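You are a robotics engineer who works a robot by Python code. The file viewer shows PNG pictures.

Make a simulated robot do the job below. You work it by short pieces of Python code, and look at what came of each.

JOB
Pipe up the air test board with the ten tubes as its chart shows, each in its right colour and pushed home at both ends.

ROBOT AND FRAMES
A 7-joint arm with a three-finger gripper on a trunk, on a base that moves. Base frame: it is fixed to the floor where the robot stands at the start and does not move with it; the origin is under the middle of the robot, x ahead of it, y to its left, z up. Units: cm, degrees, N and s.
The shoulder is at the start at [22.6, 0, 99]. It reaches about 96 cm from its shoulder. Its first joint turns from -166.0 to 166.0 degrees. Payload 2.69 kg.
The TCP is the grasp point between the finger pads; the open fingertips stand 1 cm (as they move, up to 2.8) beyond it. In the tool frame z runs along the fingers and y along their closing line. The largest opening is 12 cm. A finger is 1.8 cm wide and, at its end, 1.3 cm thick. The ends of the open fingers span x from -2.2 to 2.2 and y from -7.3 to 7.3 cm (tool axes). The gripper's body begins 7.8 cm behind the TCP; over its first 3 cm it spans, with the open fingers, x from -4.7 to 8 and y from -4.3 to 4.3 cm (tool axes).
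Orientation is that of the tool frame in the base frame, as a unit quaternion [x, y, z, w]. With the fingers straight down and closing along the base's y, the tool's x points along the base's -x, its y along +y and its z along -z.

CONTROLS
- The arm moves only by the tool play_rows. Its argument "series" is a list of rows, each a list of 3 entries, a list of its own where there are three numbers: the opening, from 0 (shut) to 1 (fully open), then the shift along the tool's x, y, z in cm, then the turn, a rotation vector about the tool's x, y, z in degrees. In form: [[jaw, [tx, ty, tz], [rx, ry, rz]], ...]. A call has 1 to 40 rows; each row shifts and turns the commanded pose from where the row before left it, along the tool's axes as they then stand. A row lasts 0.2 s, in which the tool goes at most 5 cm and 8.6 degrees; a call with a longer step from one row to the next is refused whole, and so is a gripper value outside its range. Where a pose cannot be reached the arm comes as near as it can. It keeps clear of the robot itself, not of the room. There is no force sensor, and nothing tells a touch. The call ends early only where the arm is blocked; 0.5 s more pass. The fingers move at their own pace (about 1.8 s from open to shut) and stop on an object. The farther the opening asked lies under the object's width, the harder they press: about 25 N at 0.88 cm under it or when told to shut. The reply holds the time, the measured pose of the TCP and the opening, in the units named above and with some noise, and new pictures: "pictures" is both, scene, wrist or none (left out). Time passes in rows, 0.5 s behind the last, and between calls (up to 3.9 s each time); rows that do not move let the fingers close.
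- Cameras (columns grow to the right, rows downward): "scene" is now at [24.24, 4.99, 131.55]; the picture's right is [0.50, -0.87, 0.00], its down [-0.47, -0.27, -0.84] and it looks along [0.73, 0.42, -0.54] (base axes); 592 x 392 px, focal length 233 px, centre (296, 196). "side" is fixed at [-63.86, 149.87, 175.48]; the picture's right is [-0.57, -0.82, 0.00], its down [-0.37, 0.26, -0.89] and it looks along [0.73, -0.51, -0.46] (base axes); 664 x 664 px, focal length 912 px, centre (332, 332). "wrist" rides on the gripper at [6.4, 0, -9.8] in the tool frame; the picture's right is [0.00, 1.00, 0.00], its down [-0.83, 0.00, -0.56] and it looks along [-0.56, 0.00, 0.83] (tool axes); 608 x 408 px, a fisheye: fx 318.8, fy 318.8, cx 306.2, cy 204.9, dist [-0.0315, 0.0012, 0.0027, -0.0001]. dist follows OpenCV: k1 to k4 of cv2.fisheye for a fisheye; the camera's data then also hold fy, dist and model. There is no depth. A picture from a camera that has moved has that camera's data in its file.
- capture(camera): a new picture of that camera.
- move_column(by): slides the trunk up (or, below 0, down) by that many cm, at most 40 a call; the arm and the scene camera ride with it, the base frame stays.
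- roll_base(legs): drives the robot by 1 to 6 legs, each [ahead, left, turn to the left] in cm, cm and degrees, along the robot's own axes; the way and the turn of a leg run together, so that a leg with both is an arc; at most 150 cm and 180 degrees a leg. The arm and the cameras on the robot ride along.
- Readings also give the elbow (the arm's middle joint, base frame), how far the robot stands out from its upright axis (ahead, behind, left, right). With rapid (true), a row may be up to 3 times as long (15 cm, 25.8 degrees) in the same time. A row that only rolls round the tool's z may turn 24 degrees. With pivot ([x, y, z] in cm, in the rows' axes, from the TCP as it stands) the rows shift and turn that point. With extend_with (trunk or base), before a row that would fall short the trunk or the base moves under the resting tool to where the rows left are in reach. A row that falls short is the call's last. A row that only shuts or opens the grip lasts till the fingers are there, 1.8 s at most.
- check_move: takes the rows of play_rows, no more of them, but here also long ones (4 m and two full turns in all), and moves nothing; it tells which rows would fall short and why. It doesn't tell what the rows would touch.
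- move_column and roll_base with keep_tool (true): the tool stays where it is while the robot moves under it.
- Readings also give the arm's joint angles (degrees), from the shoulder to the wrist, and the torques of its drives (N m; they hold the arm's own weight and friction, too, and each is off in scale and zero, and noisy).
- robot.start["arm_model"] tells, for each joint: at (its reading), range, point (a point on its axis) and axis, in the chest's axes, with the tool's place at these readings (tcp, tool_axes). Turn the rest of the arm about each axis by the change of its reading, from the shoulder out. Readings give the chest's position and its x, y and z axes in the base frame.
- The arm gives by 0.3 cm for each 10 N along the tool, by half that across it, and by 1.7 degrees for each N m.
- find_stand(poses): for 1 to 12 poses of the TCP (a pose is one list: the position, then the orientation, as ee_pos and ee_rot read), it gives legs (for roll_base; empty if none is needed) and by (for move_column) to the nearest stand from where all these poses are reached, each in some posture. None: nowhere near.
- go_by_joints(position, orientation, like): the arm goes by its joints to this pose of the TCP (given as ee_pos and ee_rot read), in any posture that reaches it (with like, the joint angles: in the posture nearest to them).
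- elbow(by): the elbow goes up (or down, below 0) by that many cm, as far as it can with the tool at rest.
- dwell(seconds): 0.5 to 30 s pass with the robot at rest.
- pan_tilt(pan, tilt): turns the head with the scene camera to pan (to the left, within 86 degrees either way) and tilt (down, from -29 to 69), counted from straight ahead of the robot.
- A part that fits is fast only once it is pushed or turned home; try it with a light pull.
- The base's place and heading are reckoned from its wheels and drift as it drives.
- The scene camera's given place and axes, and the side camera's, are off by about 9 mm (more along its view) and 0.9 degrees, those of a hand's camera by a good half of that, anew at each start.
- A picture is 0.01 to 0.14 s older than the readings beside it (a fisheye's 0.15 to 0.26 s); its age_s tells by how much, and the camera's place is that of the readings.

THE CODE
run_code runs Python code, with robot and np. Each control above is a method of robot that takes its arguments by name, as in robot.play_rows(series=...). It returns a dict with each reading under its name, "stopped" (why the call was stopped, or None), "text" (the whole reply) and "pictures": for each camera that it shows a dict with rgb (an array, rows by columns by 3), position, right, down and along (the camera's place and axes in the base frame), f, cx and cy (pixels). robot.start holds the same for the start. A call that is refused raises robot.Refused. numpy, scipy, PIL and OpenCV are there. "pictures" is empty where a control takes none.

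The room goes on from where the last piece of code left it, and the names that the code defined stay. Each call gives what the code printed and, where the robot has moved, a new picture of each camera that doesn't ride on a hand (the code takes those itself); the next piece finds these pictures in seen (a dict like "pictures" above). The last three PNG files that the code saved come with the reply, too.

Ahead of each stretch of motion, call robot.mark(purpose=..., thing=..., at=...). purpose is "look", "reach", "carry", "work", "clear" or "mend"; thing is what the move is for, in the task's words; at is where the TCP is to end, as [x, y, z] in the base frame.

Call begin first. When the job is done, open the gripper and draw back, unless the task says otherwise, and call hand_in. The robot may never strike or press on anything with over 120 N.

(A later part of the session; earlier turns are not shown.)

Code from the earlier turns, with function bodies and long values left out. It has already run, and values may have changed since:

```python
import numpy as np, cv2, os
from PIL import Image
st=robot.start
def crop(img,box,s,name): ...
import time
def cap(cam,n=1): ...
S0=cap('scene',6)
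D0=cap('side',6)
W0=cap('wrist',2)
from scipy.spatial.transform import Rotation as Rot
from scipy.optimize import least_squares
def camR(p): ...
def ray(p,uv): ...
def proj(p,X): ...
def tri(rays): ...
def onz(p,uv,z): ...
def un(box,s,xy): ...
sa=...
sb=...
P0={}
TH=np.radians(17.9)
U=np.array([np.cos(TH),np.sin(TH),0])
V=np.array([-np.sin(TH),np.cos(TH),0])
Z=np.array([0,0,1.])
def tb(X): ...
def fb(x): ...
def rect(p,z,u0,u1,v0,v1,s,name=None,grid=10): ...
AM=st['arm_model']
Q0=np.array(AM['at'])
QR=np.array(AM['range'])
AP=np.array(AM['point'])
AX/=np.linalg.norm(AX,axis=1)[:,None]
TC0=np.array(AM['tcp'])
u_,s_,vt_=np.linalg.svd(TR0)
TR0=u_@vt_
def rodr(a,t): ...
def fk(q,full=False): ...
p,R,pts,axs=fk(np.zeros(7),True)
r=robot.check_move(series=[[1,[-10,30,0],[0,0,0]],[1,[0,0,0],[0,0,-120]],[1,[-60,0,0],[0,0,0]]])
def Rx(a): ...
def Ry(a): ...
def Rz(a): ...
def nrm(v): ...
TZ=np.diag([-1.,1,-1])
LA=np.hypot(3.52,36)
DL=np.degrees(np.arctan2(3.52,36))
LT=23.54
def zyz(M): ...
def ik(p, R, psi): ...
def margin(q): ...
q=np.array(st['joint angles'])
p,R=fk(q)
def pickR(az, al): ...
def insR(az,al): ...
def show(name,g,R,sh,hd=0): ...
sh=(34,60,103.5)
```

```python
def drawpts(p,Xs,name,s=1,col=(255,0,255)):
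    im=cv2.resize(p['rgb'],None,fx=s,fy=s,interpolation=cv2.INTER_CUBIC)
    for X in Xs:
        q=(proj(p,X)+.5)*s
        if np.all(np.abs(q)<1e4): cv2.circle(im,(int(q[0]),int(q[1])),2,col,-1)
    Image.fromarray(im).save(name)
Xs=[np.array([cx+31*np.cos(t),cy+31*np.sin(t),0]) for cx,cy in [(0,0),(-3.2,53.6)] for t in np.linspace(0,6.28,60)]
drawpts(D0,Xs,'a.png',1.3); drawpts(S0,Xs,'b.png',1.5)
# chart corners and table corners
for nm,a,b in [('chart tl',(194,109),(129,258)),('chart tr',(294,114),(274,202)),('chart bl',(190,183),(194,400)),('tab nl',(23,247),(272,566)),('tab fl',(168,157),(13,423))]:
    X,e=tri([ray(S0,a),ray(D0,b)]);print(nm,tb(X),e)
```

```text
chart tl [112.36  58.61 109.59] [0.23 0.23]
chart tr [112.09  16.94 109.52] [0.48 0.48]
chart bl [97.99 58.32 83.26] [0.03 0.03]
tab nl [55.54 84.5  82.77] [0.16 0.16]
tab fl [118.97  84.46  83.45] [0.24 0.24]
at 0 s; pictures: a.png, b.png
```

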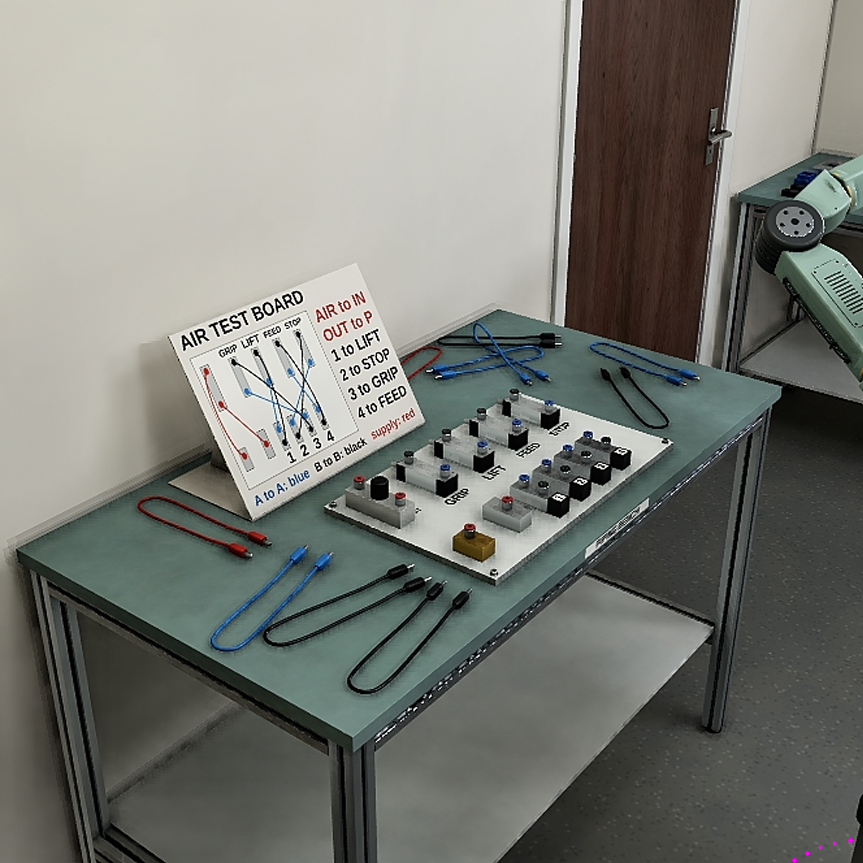

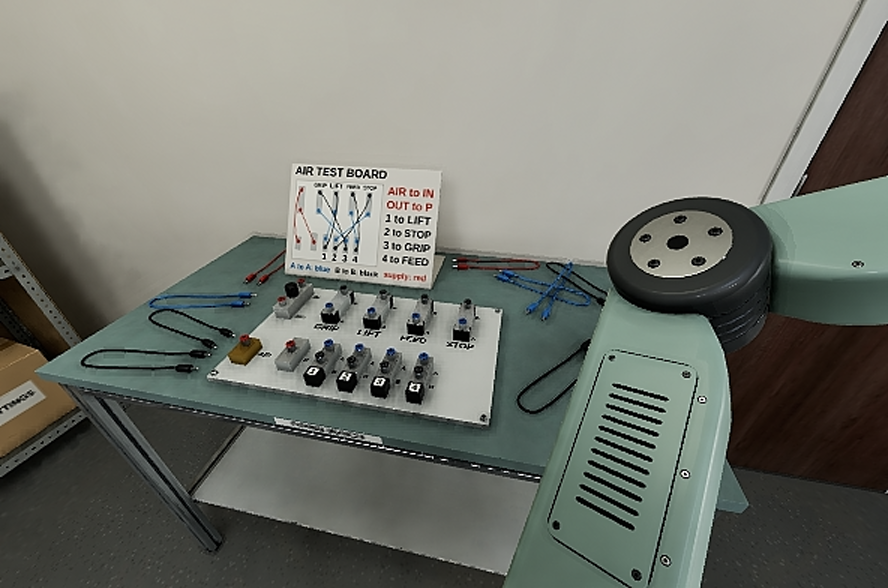

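```python
robot.mark(purpose='look',thing='floor on the way to the air test board',at=st['ee_pos'])
r=robot.pan_tilt(pan=80,tilt=52); print(r['text'])
drawpts(r['pictures']['scene'],Xs,'a.png',1.5)
```

```text
t: 1.6
ee_pos: [49.43, -33.61, 106.34]
ee_rot: [-0.001, 1.0, 0.0, 0.0]
opening: 12.01
joint angles: [-5.9, 117.9, 65.7, 97.1, 57.7, 107.6, 77.5]
joint torques: [-0.9, 13.39, -9.34, -3.23, 0.09, 0.01, -0.16]
elbow: [53.83, 0.05, 117.46]
trunk travel left (down, up): [-56.7, 4.6]
robot x, y, heading: [-0.18, 0.02, -0.0]
stands out: [61.0, 30.6, 30.6, 41.8]
chest position: [12.55, -0.06, 98.97]
chest axes: [[1.0, 0.0, 0.0], [0.0, 1.0, 0.0], [0.0, 0.0, 1.0]]
head pan, tilt: [79.9, 52.1]
at 2 s; pictures: scene, side, a.png
```

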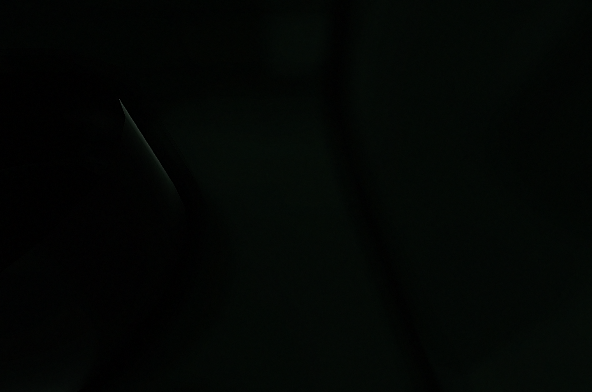

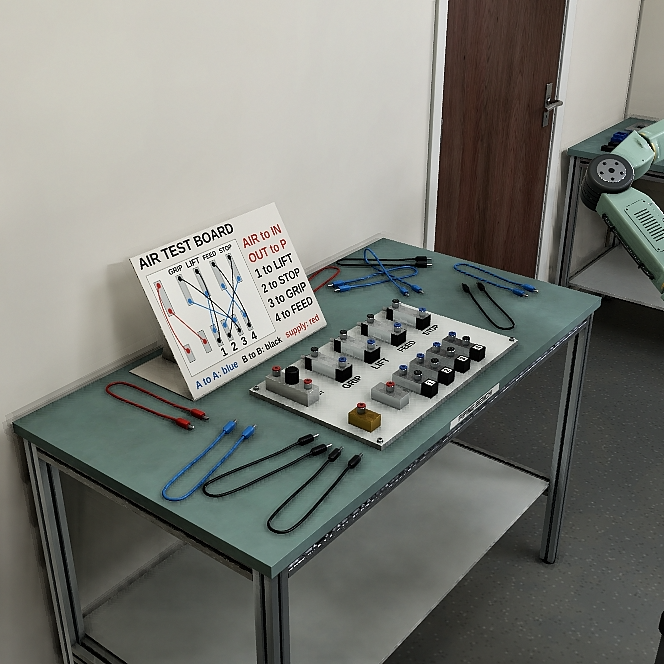

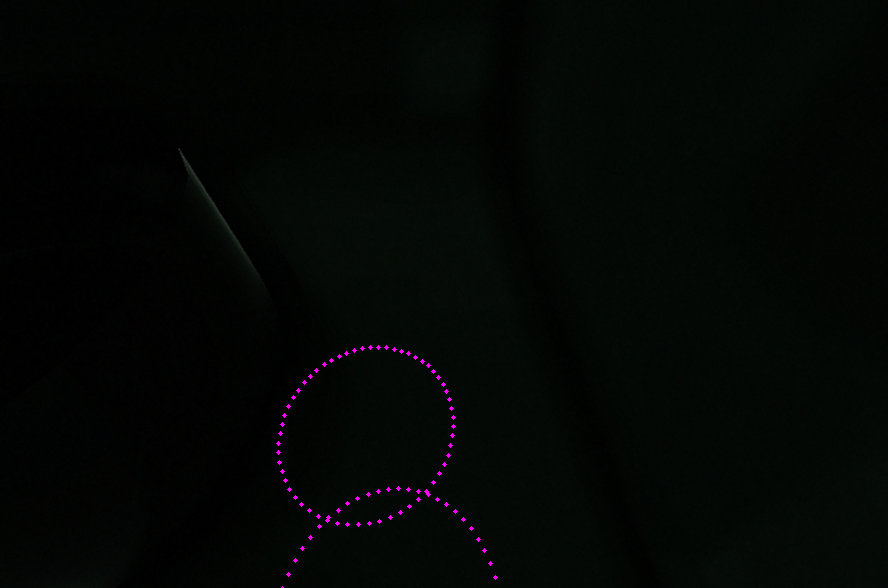

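```python
LAST={}
def upd(r):
    for k,v in r.items():
        if k not in('pictures',): LAST[k]=v
    if r.get('stopped'): print('STOPPED',r['stopped'])
    return r
def brief(r=None):
    r=r or LAST
    R=Rot.from_quat(r['ee_rot']).as_matrix()
    print('t',r['t'],'tcp(t)',tb(r['ee_pos']),'open',r['opening'],'q',r['joint angles'],'elb',tb(r['elbow']),'chestz',r['chest position'][2],'tq',r['joint torques'])
def goto_stand(u,v,hd=0,**kw):
    x,y,h=LAST['robot x, y, heading']; T=fb([u,v,0]); th=np.radians(np.degrees(TH)+hd-h)
    d=(Rz(-h)@(T-[x,y,0]))[:2]
    if abs(th)>1e-3:
        Vm=np.array([[np.sin(th),-(1-np.cos(th))],[1-np.cos(th),np.sin(th)]])/th; d=np.linalg.solve(Vm,d)
    leg=[round(float(d[0]),1),round(float(d[1]),1),round(float(np.degrees(th)),1)]
    print('leg',leg)
    return upd(robot.roll_base(legs=[leg],**kw))
robot.mark(purpose='reach',thing='red tube, first end',at=list(map(float,fb([95,65.5,92]))))
upd(robot.pan_tilt(pan=-3,tilt=40))
upd(robot.move_column(by=4.4))
r=goto_stand(13.4,52); print(r['text']); print(tb([*r['robot x, y, heading'][:2],0]))
print({k:v for k,v in r['pictures']['scene'].items() if k!='rgb'})
```

```text
leg [5.3, 53.6, 17.9]
t: 9.4
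ee_pos: [54.3, 39.58, 110.67]
ee_rot: [-0.164, 0.986, 0.001, 0.0]
opening: 12.01
joint angles: [-5.8, 117.7, 65.6, 97.2, 57.8, 107.7, 77.4]
joint torques: [-0.59, 13.63, -8.73, -3.11, 0.08, 0.14, -0.14]
elbow: [47.67, 72.53, 121.72]
trunk travel left (down, up): [-61.2, 0.1]
robot x, y, heading: [-3.4, 55.1, 18.9]
stands out: [61.0, 30.6, 30.6, 41.8]
chest position: [8.35, 59.31, 103.53]
chest axes: [[0.9454, 0.326, 0.0001], [-0.326, 0.9454, 0.0002], [0.0, -0.0003, 1.0]]
head pan, tilt: [-3.0, 40.0]
[13.7  53.48  0.  ]
{'position': array([ 20.36,  62.89, 134.82]), 'right': array([ 0.28, -0.96, -0.  ]), 'down': array([-0.62, -0.18, -0.77]), 'along': array([ 0.74,  0.21, -0.64]), 'f': 232.8, 'cx': 296.0, 'cy': 196.0, 'age_s': 0.045}
at 9 s; pictures: scene, side
```

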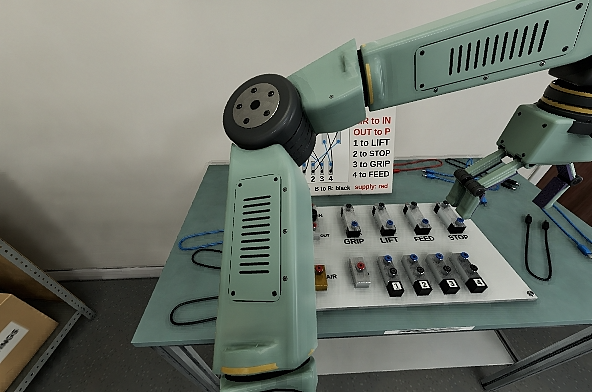

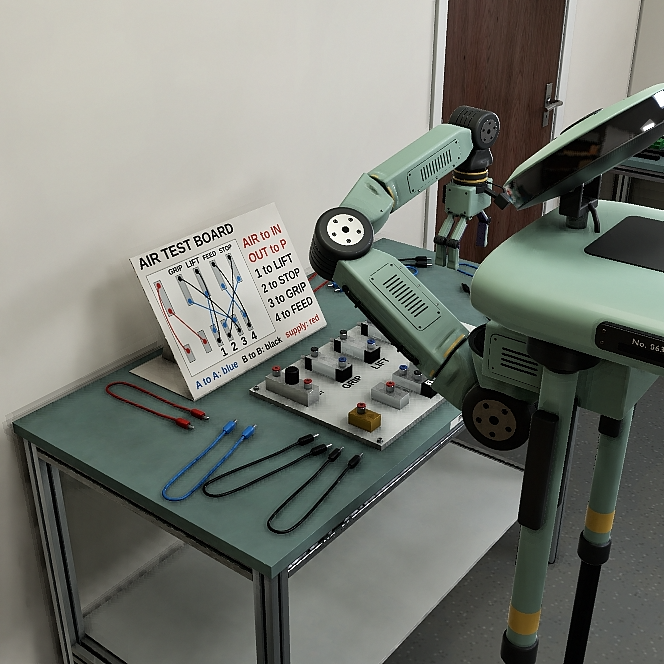

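```python
def capw(n=2):
    p=cap('wrist',n); p['ee']=(np.array(LAST['ee_pos']),Rot.from_quat(LAST['ee_rot']).as_matrix()); p['q']=list(LAST['joint angles']); p['open']=LAST['opening']; p['t']=LAST['t']
    return p
S1=cap('scene',4);D1=cap('side',4);W1=capw(3)
crop(W1['rgb'],(0,0,608,408),2.5,'a.png')
crop(S1['rgb'],(400,0,592,260),5,'b.png')
crop(D1['rgb'],(400,90,540,290),6,'c.png')
p,R=W1['ee'];print(R.T@(W1['position']-p),R.T@camR(W1)); print({k:repr(v.tolist()) for k,v in W1.items() if k in('position','right','down','along')})
```

```text
[ 6.36 -0.13 -9.65] [[ 0.01 -0.83 -0.55]
 [ 1.    0.01  0.  ]
 [ 0.   -0.55  0.83]]
{'position': '[48.33, 37.38, 120.32]', 'right': '[-0.3304, 0.9438, -0.0005]', 'down': '[0.7853, 0.2752, 0.5546]', 'along': '[0.5235, 0.1829, -0.8322]'}
at 9 s; pictures: a.png, b.png, c.png
```

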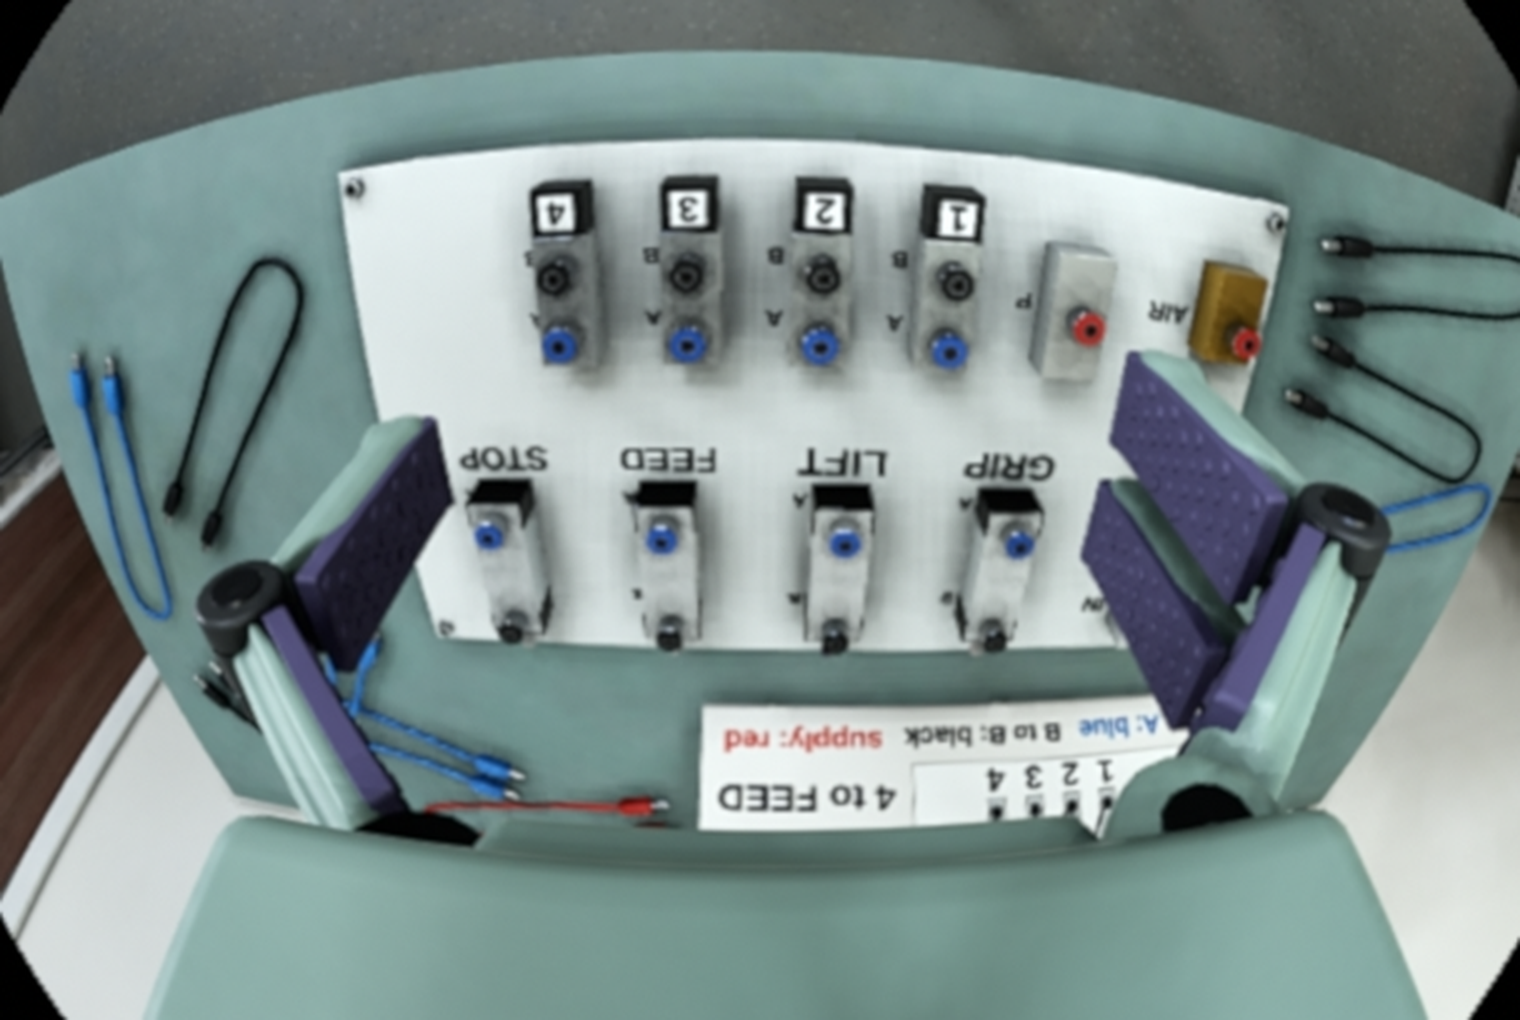

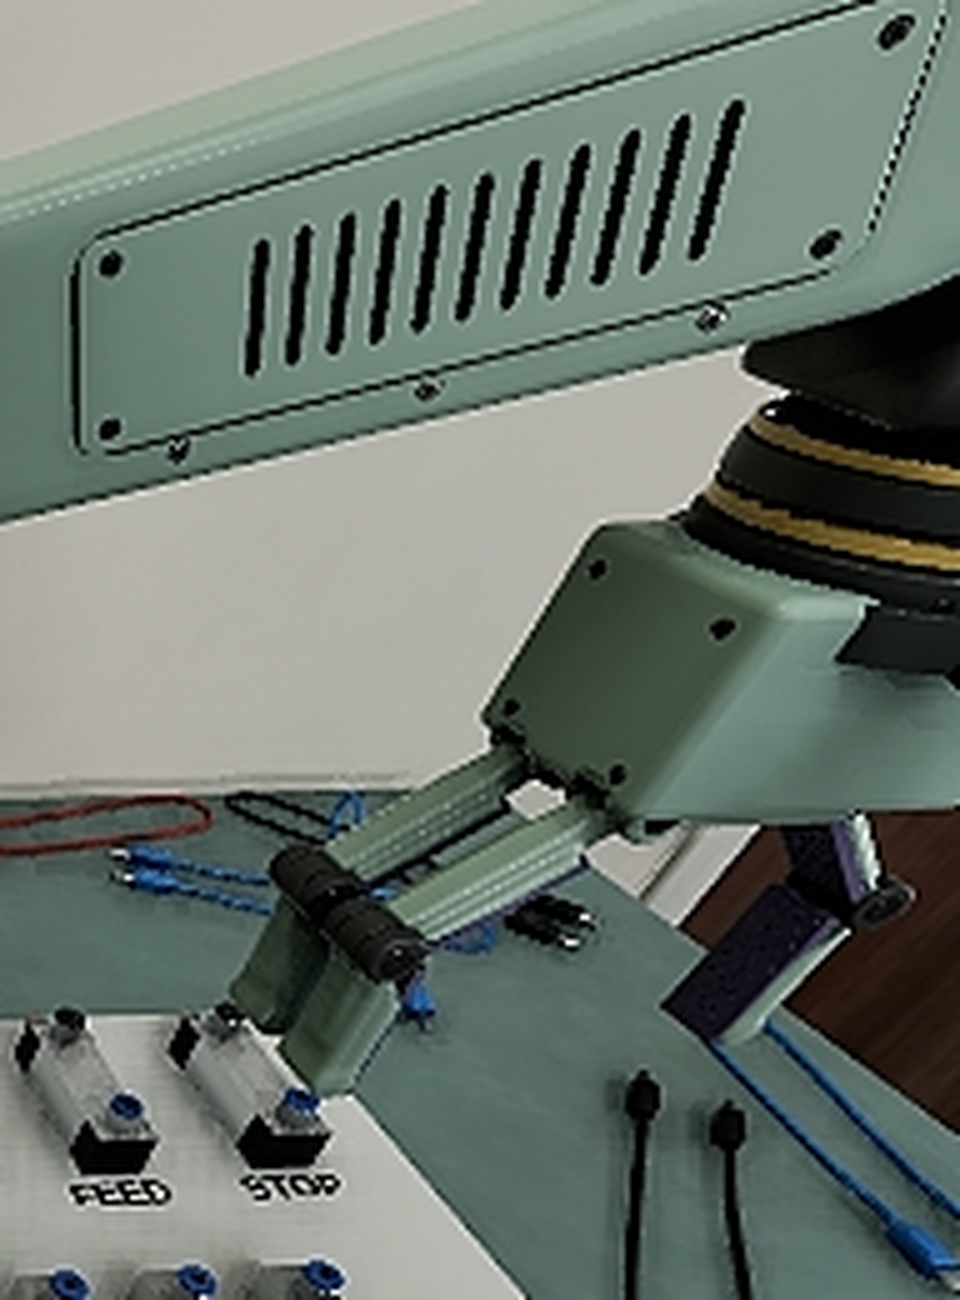

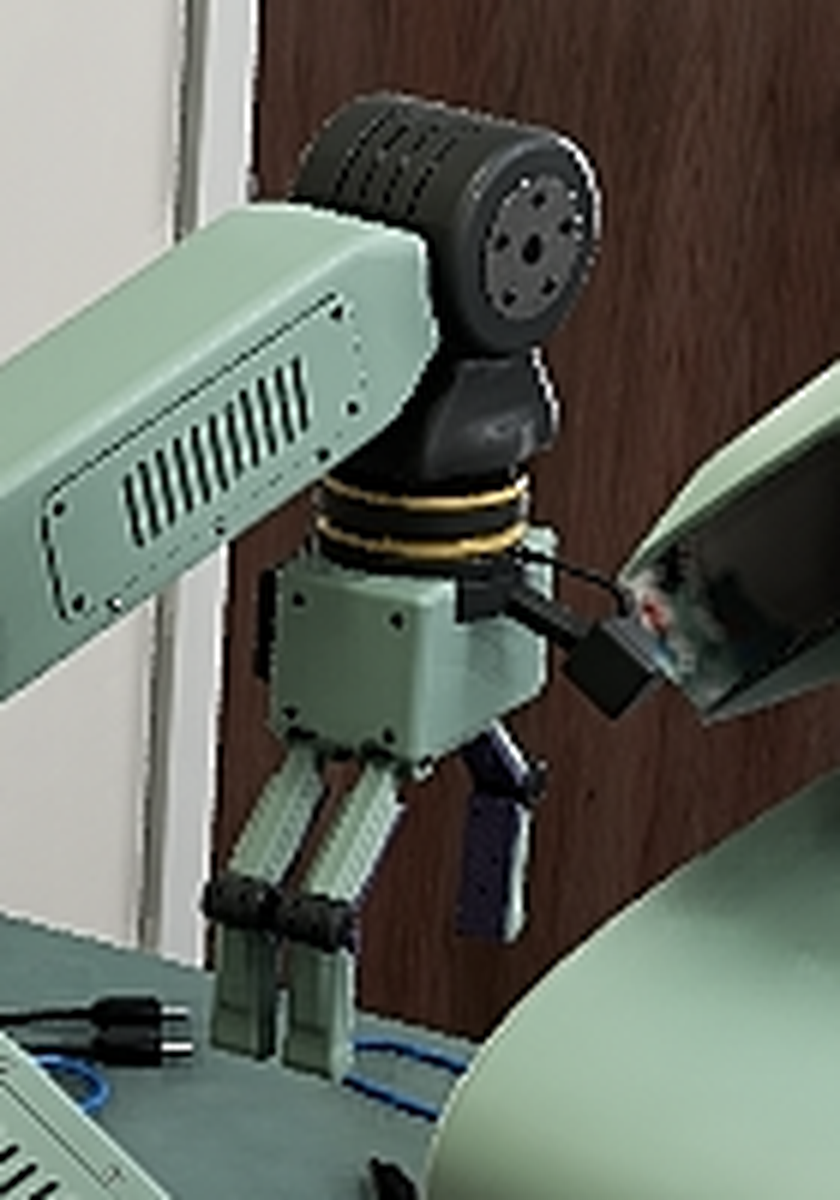

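```python
CT=np.array([6.4,0,-9.8]); 
RC=np.array([[0,1,0],[-.8315,0,-.5556],[-.5556,0,.8315]]).T
def toolcam(p,ct=None,rc=None):
    ct=CT if ct is None else ct; rc=RC if rc is None else rc
    q={k:p[k] for k in('f','cx','cy','fy','dist','model','rgb')}; q.update(position=ct,right=rc[:,0],down=rc[:,1],along=rc[:,2]); return q
def ony(p,uv,y):
    o,d=ray(p,uv); return o+d*(y-o[1])/d[1]
T1=toolcam(W1)
for xy,y in [((433,420),-6),((453,497),-6),((310,590),-6),((345,668),-6),((1130,355),6),((1111,440),6),((1102,483),6),((1083,555),6),((1275,500),6),((1235,610),6),((1180,725),6)]:
    print(xy,ony(T1,un((0,0),2.5,xy),y))
wp={'4B':(553,277),'3B':(686,275),'2B':(823,278),'1B':(958,286),'4A':(558,347),'3A':(688,346),'2A':(820,348),'1A':(949,353),'P':(1090,330),'AIR':(1249,345),'SA':(488,537),'FA':(661,540),'LA':(845,543),'GA':(1020,545),'SB':(511,633),'FB':(669,639),'LB':(834,642),'GB':(994,640)}
for k,xy in wp.items(): print(k,tb(onz(W1,un((0,0),2.5,xy),P0[k][2])),tb(P0[k]))
crop(W1['rgb'],(190,50,608,200),3.8,'a.png')
```

```text
(433, 420) [ 0.4  -6.    2.21]
(453, 497) [-1.32 -6.    2.32]
(310, 590) [ 0.49 -6.   -2.76]
(345, 668) [-0.98 -6.   -2.72]
(1130, 355) [1.94 6.   1.59]
(1111, 440) [0.31 6.   1.62]
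(1102, 483) [-0.55  6.    1.58]
(1083, 555) [-2.16  6.    1.59]
(1275, 500) [ 2.11  6.   -3.09]
(1235, 610) [ 0.47  6.   -3.15]
(1180, 725) [-1.76  6.   -3.11]
4B [67.15 11.71 87.74] [65.83 10.8  87.74]
3B [67.15 17.53 87.77] [65.8  17.01 87.77]
2B [67.15 23.31 87.83] [65.78 23.18 87.83]
1B [67.17 29.16 87.84] [65.81 29.37 87.84]
4A [70.43 11.7  87.83] [69.2  10.84 87.83]
3A [70.39 17.58 87.88] [69.21 17.03 87.88]
2A [70.37 23.34 87.85] [69.21 23.18 87.85]
1A [70.34 29.13 87.82] [69.21 29.38 87.82]
P [68.68 35.72 87.87] [67.53 36.36 87.87]
AIR [68.45 44.89 87.9 ] [67.31 46.03 87.9 ]
SA [80.53  6.92 88.44] [79.96  5.65 88.44]
FA [80.45 16.02 88.41] [79.97 15.34 88.41]
LA [80.42 25.14 88.39] [79.98 25.12 88.39]
GA [80.38 34.29 88.38] [80.02 34.82 88.38]
SB [87.08  7.05 88.52] [86.92  5.7  88.52]
FB [87.06 16.09 88.46] [87.01 15.4  88.46]
LB [87.02 25.09 88.47] [87.04 25.13 88.47]
GB [86.92 34.18 88.47] [87.08 34.89 88.47]
at 9 s; pictures: a.png
```

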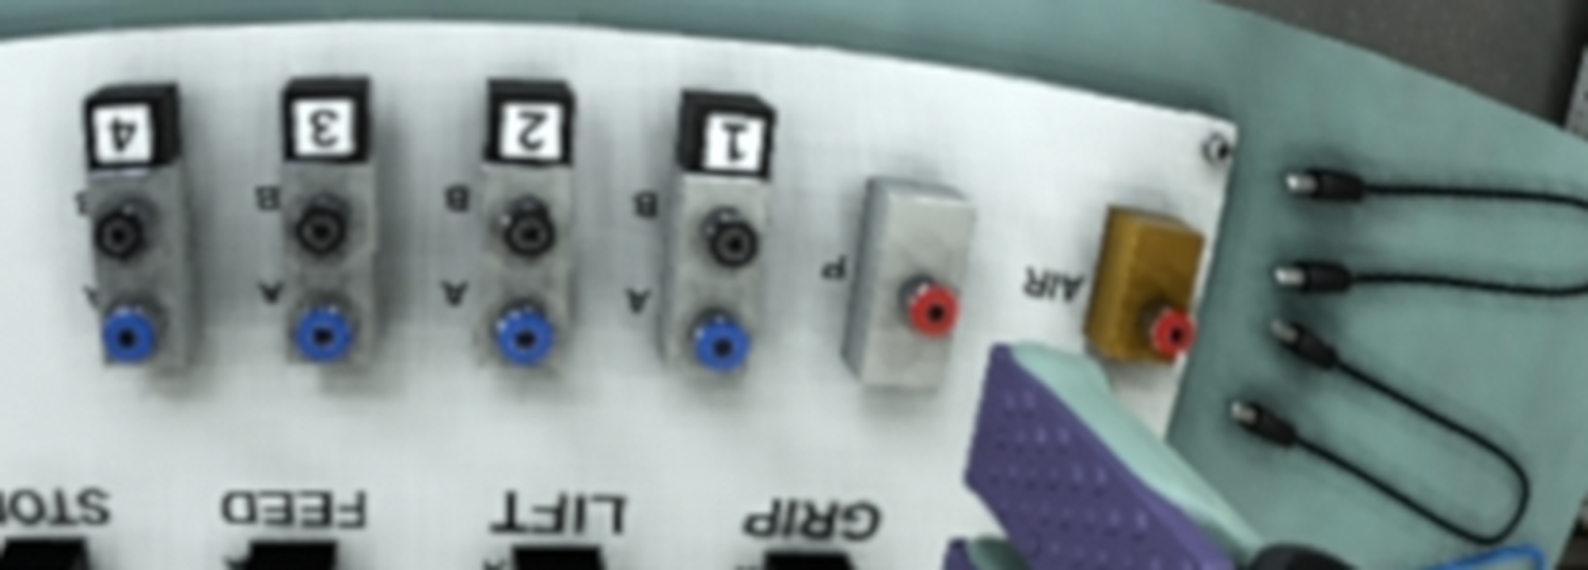

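```python
crop(S1['rgb'],(305,190,545,320),6.5,'a.png')
crop(W0['rgb'],(400,140,608,360),6,'b.png')
```

```text
at 9 s; pictures: a.png, b.png
```

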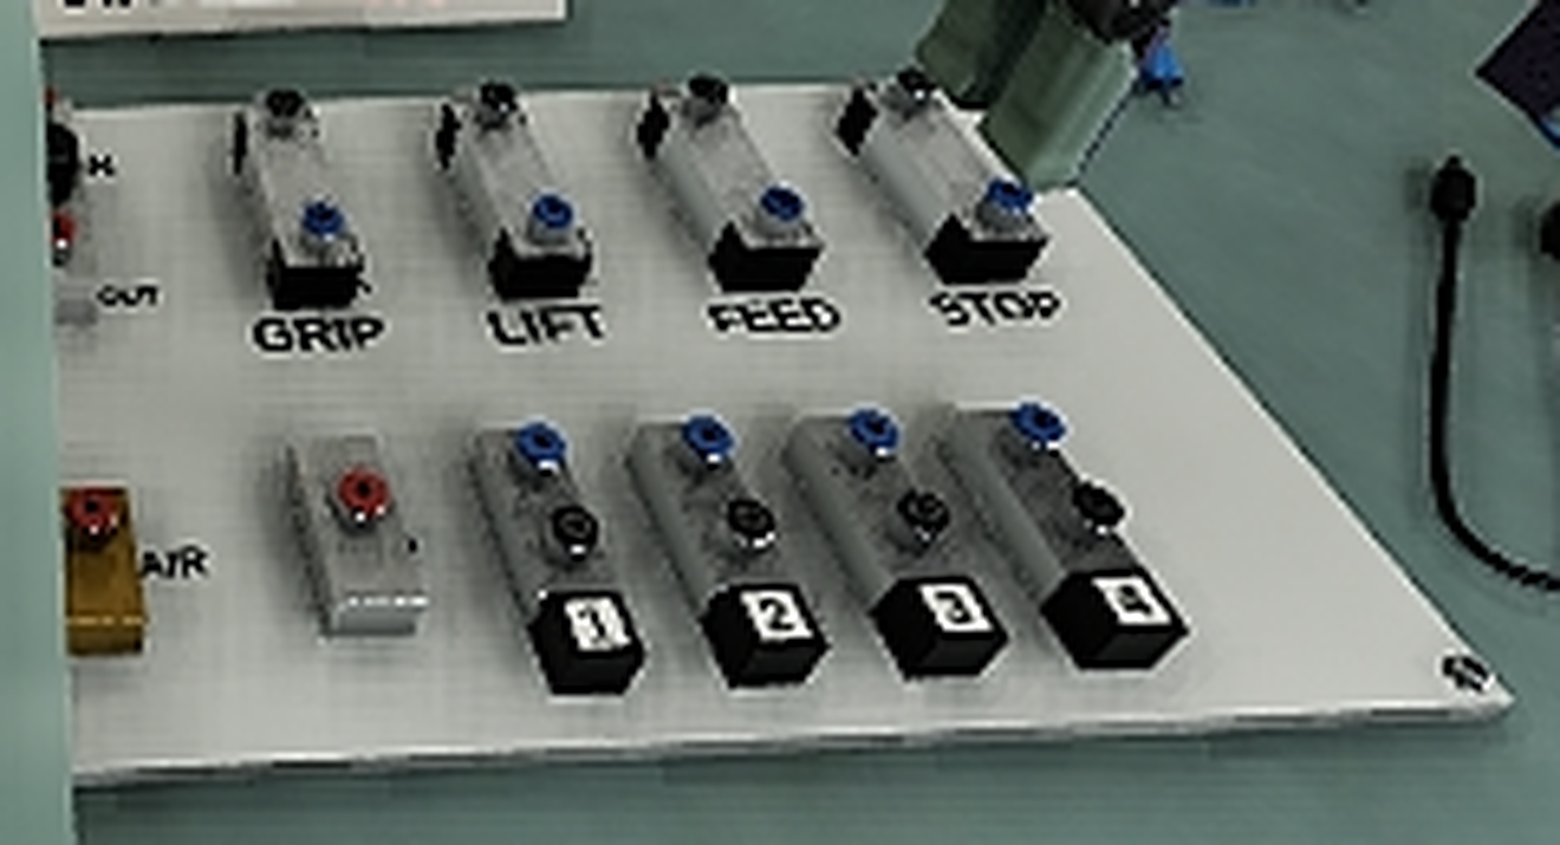

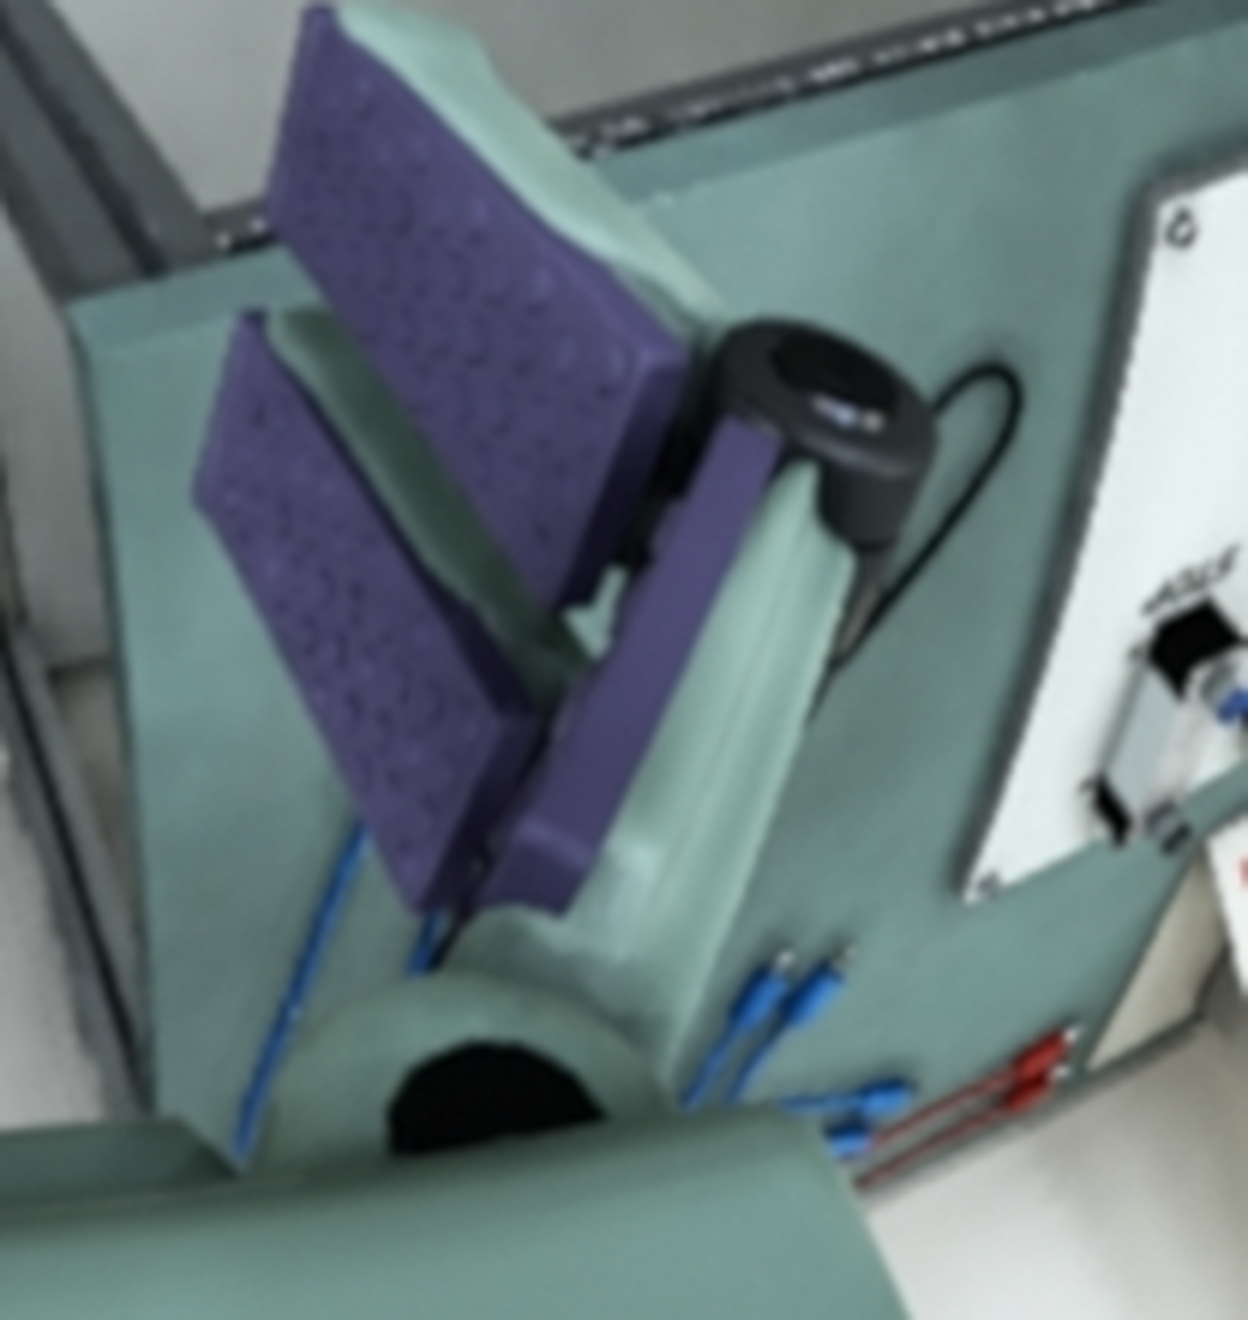

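```python
from scipy.sparse import lil_matrix
RB=np.array([U,V,Z])  # base -> table axes
VIEWS={}
def addview(name,p,cam,stand,obs,sig=.4): VIEWS[name]=dict(p=p,cam=cam,stand=stand,obs={k:np.array(v,float) for k,v in obs.items()},sig=sig)
o={k:un((130,170),7,v) for k,v in sa.items()}; o.update(chart_tl=(194,109),chart_tr=(294,114),chart_bl=(190,183),tab_nl=(23,247),tab_fl=(168,157)); addview('S0',S0,'scene',0,o,.5)
o={k:un((240,280),5.5,v) for k,v in sb.items()}; o.update(chart_tl=(129,258),chart_tr=(274,202),chart_bl=(194,400),tab_nl=(272,566),tab_fl=(13,423),tab_nr=(601,297),tab_fr=(383,237)); addview('D0',D0,'side',0,o,.5)
s1={'AIR':(92,509),'P':(364,490),'1A':(541,442),'1B':(574,525),'2A':(709,436),'2B':(750,519),'3A':(874,429),'3B':(924,511),'4A':(1038,423),'4B':(1098,505),'GA':(323,217),'GB':(285,102),'LA':(553,211),'LB':(497,96),'FA':(782,203),'FB':(708,89),'SA':(1010,195),'SB':(915,82),'s_nr':(1466,668),'c_nr':(1516,700),'chart_r':(566,20)}
o={k:un((305,190),6.5,v) for k,v in s1.items()}; o.update(tab_nl=(131,343),tab_fl=(209,164)); addview('S1',S1,'scene',1,o,.5)
w1=dict(wp); w1.update(s_nr=(354,188),s_nl=(1276,222),s_fr=(447,627),c_nr=(339,172),c_nl=(1289,206),chart_r=(703,705),tab_fr=(233,795))
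addview('W1',W1,'wrist',1,{k:un((0,0),2.5,v) for k,v in w1.items()},.4)
addview('W0',W0,'wrist',0,{k:un((400,140),6,v) for k,v in dict(s_nr=(1181,230),s_fr=(990,884),c_nr=(1158,203),SA=(1238,708),SB=(1175,835),tab_nr=(92,355)).items()},.8)
PT={k:tb(v) for k,v in P0.items()}; PT.update(s_fr=np.array([91,-1,84.]),chart_tl=np.array([112.36,58.61,109.59]),chart_tr=np.array([112.09,16.94,109.52]),chart_bl=np.array([98,58.3,83.]),tab_nl=np.array([55.5,84.5,82.7]),tab_fl=np.array([119,84.5,82.7]),tab_nr=np.array([55.5,-35,82.7]),tab_fr=np.array([119,-35,82.7]))
CE={c:np.zeros(6) for c in('scene','side','wrist')}; ST={0:np.zeros(3),1:np.zeros(3)}
CTR=np.array([75,25,0.])
def o2w(X,s,ST_=None):
    d=(ST_ or ST)[s]; return (np.asarray(X)@RB.T-CTR)@Rz(d[2]).T+CTR+[d[0],d[1],0]
def o2wR(s,ST_=None): return Rz((ST_ or ST)[s][2])@RB
def w2o(X,s):
    d=ST[s]; return ((np.asarray(X)-CTR-[d[0],d[1],0])@Rz(d[2])+CTR)@RB
def wcam(p,cam,s,CE_=None,ST_=None,ve=None):
    e=(CE_ or CE)[cam]; 
    if ve is not None: e=e+ve
    R=camR(p); pos=p['position']+R@e[:3]; R=R@Rot.from_rotvec(np.radians(e[3:])).as_matrix()
    R=o2wR(s,ST_)@R; q=dict(p); q.update(position=o2w(pos,s,ST_),right=R[:,0],down=R[:,1],along=R[:,2]); return q
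ROWS=[['1A','2A','3A','4A'],['1B','2B','3B','4B'],['GA','LA','FA','SA'],['GB','LB','FB','SB']]
EXTRA=[]
def struct(P):
    r=[]
    for row in ROWS:
        X=np.array([P[k] for k in row]); r+=list((X[1:,0]-X[0,0])/.01)+list((X[1:,2]-X[0,2])/.01)+list(np.diff(X[:,1],2)/.01)
    for a,b in[(0,1),(2,3)]:
        r+=[(P[x][1]-P[y][1])/.01 for x,y in zip(ROWS[a],ROWS[b])]+[(P[ROWS[a][0]][2]-P[ROWS[b][0]][2])/.01]
    r+=[(P['IN'][2]-P['OUT'][2])/.01,(P['IN'][1]-P['OUT'][1])/.01]
    for g,s in[(['s_nl','s_nr','s_fr'],.03),(['c_nl','c_nr'],.03),(['tab_nl','tab_fl','tab_nr','tab_fr'],.05),(['chart_tl','chart_tr'],.05)]:
        r+=[(P[k][2]-P[g[0]][2])/s for k in g[1:]]
    r+=[(P['1A'][0]-69.2)/.01,(P['1A'][1]-29.4)/.01]
    return r
VE={}
def bundle(verbose=True):
    pk=list(PT);sk=list(ST);ck=list(CE);vk=list(VIEWS)
    for v in vk: VE.setdefault(v,np.zeros(6))
    x0=np.concatenate([PT[k] for k in pk]+[ST[k] for k in sk]+[CE[k] for k in ck]+[VE[k] for k in vk])
    def unp(x):
        i=0;P={};S={};C={};E={}
        for k in pk:P[k]=x[i:i+3];i+=3
        for k in sk:S[k]=x[i:i+3];i+=3
        for k in ck:C[k]=x[i:i+6];i+=6
        for k in vk:E[k]=x[i:i+6];i+=6
        return P,S,C,E
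    def res(x,rep=False):
        P,S,C,E=unp(x); r=[]
        for v in vk:
            w=VIEWS[v]; c=wcam(w['p'],w['cam'],w['stand'],C,S,E[v]); ks=list(w['obs'])
            e=proj(c,np.array([P[k] for k in ks]))-np.array([w['obs'][k] for k in ks])
            if rep: print(v,'rms %.2f'%np.sqrt((e**2).mean()),'worst',ks[np.argmax((e**2).sum(1))],'%.1f'%np.abs(e).max(),'ve',E[v])
            sg=np.array([w['sig']*(2.5 if k.startswith(('tab','chart','c_')) else 1) for k in ks])
            r.append((e/sg[:,None]).ravel()); r.append(E[v]/([.04]*3+[.08]*3))
        r.append(C['wrist']/([.3,.3,.5]+[.4]*3));r.append(C['scene']/([.6,.6,1.]+[.7]*3));r.append(C['side']/([.6,.6,1.]+[.7]*3))
        for k in sk: r.append(S[k]/10)
        for a,b in zip(sk[:-1],sk[1:]): r.append((S[a]-S[b])/[1.5,1.5,1.])
        r.append(struct(P))
        for f in EXTRA: r.append(f(P,S,C,E))
        return np.concatenate(r)
    s=least_squares(res,x0,loss='soft_l1',f_scale=2.5,method='trf',max_nfev=40)
    P,S,C,E=unp(s.x); PT.update(P);ST.update(S);CE.update(C);VE.update(E)
    if verbose:
        res(s.x,True); sd=unp(np.sqrt(np.diag(np.linalg.inv(s.jac.T@s.jac))))
        for k in ck: print(k,CE[k],'+-',sd[2][k])
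        for k in sk: print('stand',k,ST[k],'+-',sd[1][k])
        print('z 1A',PT['1A'][2],'+-',sd[0]['1A'][2])
t0=time.time();bundle();print(time.time()-t0)
for k in PT: print(k,PT[k])
```

```text
S0 rms 0.20 worst chart_bl 0.8 ve [-0.    0.   -0.   -0.   -0.01  0.  ]
D0 rms 0.23 worst chart_r 0.9 ve [-0.  0. -0.  0. -0. -0.]
S1 rms 0.29 worst tab_fl 1.2 ve [ 0.    0.    0.   -0.    0.02  0.01]
W1 rms 0.23 worst 1B 0.6 ve [ 0.    0.   -0.01 -0.02  0.02  0.  ]
W0 rms 0.39 worst SA 1.0 ve [-0.   -0.    0.    0.01 -0.03  0.  ]
scene [ 0.65  0.65  1.56 -0.32  0.38  0.52] +- [0.28 0.33 0.43 0.22 0.2  0.15]
side [-0.11  0.53 -0.11  0.03 -0.36 -0.25] +- [0.55 0.5  0.9  0.16 0.2  0.21]
wrist [ 0.14  0.25 -0.64 -0.18 -0.18  0.08] +- [0.26 0.28 0.44 0.22 0.18 0.19]
stand 0 [-1.62  0.65  0.16] +- [0.41 0.36 0.22]
stand 1 [-2.05 -0.4  -0.09] +- [0.37 0.28 0.23]
z 1A 86.27542171579881 +- 0.4506134046510055
1.801091194152832
AIR [67.21 46.17 86.38]
P [67.44 36.42 86.33]
IN [88.   46.16 86.91]
OUT [79.93 46.16 86.91]
1A [69.2  29.4  86.28]
1B [65.73 29.4  86.28]
2A [69.2  23.19 86.28]
2B [65.73 23.19 86.28]
3A [69.2  16.97 86.28]
3B [65.73 16.97 86.27]
4A [69.2  10.76 86.28]
4B [65.73 10.76 86.27]
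GA [80.17 34.91 86.66]
GB [87.39 34.91 86.66]
LA [80.17 25.1  86.66]
LB [87.39 25.1  86.66]
FA [80.17 15.29 86.66]
FB [87.39 15.29 86.66]
SA [80.18  5.47 86.67]
SB [87.39  5.47 86.66]
c_nl [59.81 49.98 82.22]
c_nr [59.99 -2.21 82.22]
s_nl [60.86 48.94 82.65]
s_nr [60.98 -1.13 82.65]
chart_r [98.67 16.61 81.53]
s_fr [91.   -1.07 82.65]
chart_tl [113.52  58.8  107.74]
chart_tr [113.33  16.75 107.74]
chart_bl [98.6  58.56 81.39]
tab_nl [55.36 84.76 81.11]
tab_fl [120.23  84.97  81.11]
tab_nr [ 55.48 -37.24  81.1 ]
tab_fr [120.86 -37.59  81.11]
at 9 s; pictures: none, as the robot has not moved
```

```python
def vcam(n): w=VIEWS[n]; return wcam(w['p'],w['cam'],w['stand'],ve=VE.get(n))
def rectw(c,z,u0,u1,v0,v1,s,name=None,grid=5):
    uu=u1-(np.arange(int((u1-u0)*s))+.5)/s; vv=v1-(np.arange(int((v1-v0)*s))+.5)/s
    G=np.stack(np.broadcast_arrays(uu[:,None],vv[None,:],z),-1)
    q=proj(c,G).astype(np.float32)
    im=np.ascontiguousarray(cv2.remap(c['rgb'],q[...,0],q[...,1],cv2.INTER_CUBIC))
    if grid:
        ov=im.copy()
        for u in np.arange(np.ceil(u0/grid)*grid,u1,grid):
            y=int((u1-u)*s); cv2.line(ov,(0,y),(im.shape[1],y),(255,255,0),1); cv2.putText(im,'%g'%u,(2,y-2),0,.5,(255,255,0),1);cv2.putText(ov,'%g'%u,(2,y-2),0,.5,(255,255,0),1)
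        for v in np.arange(np.ceil(v0/grid)*grid,v1,grid):
            x=int((v1-v)*s); cv2.line(ov,(x,0),(x,im.shape[0]),(255,255,0),1); cv2.putText(im,'%g'%v,(x+2,12),0,.5,(255,255,0),1);cv2.putText(ov,'%g'%v,(x+2,12),0,.5,(255,255,0),1)
        im=cv2.addWeighted(im,.6,ov,.4,0)
    if name: Image.fromarray(im).save(name)
    return im
rectw(vcam('D0'),81.7,52,123,-42,88,12,'a.png'); rectw(vcam('W1'),81.7,52,123,-42,88,12,'b.png');
a=rectw(vcam('D0'),81.7,56,100,50,70,25,grid=2);b=rectw(vcam('W1'),81.7,56,100,50,70,25,grid=2);c=rectw(vcam('S0'),81.7,56,100,50,70,25,grid=2);Image.fromarray(np.hstack([a,b,c])).save('c.png')
```

```text
at 9 s; pictures: a.png, b.png, c.png
```

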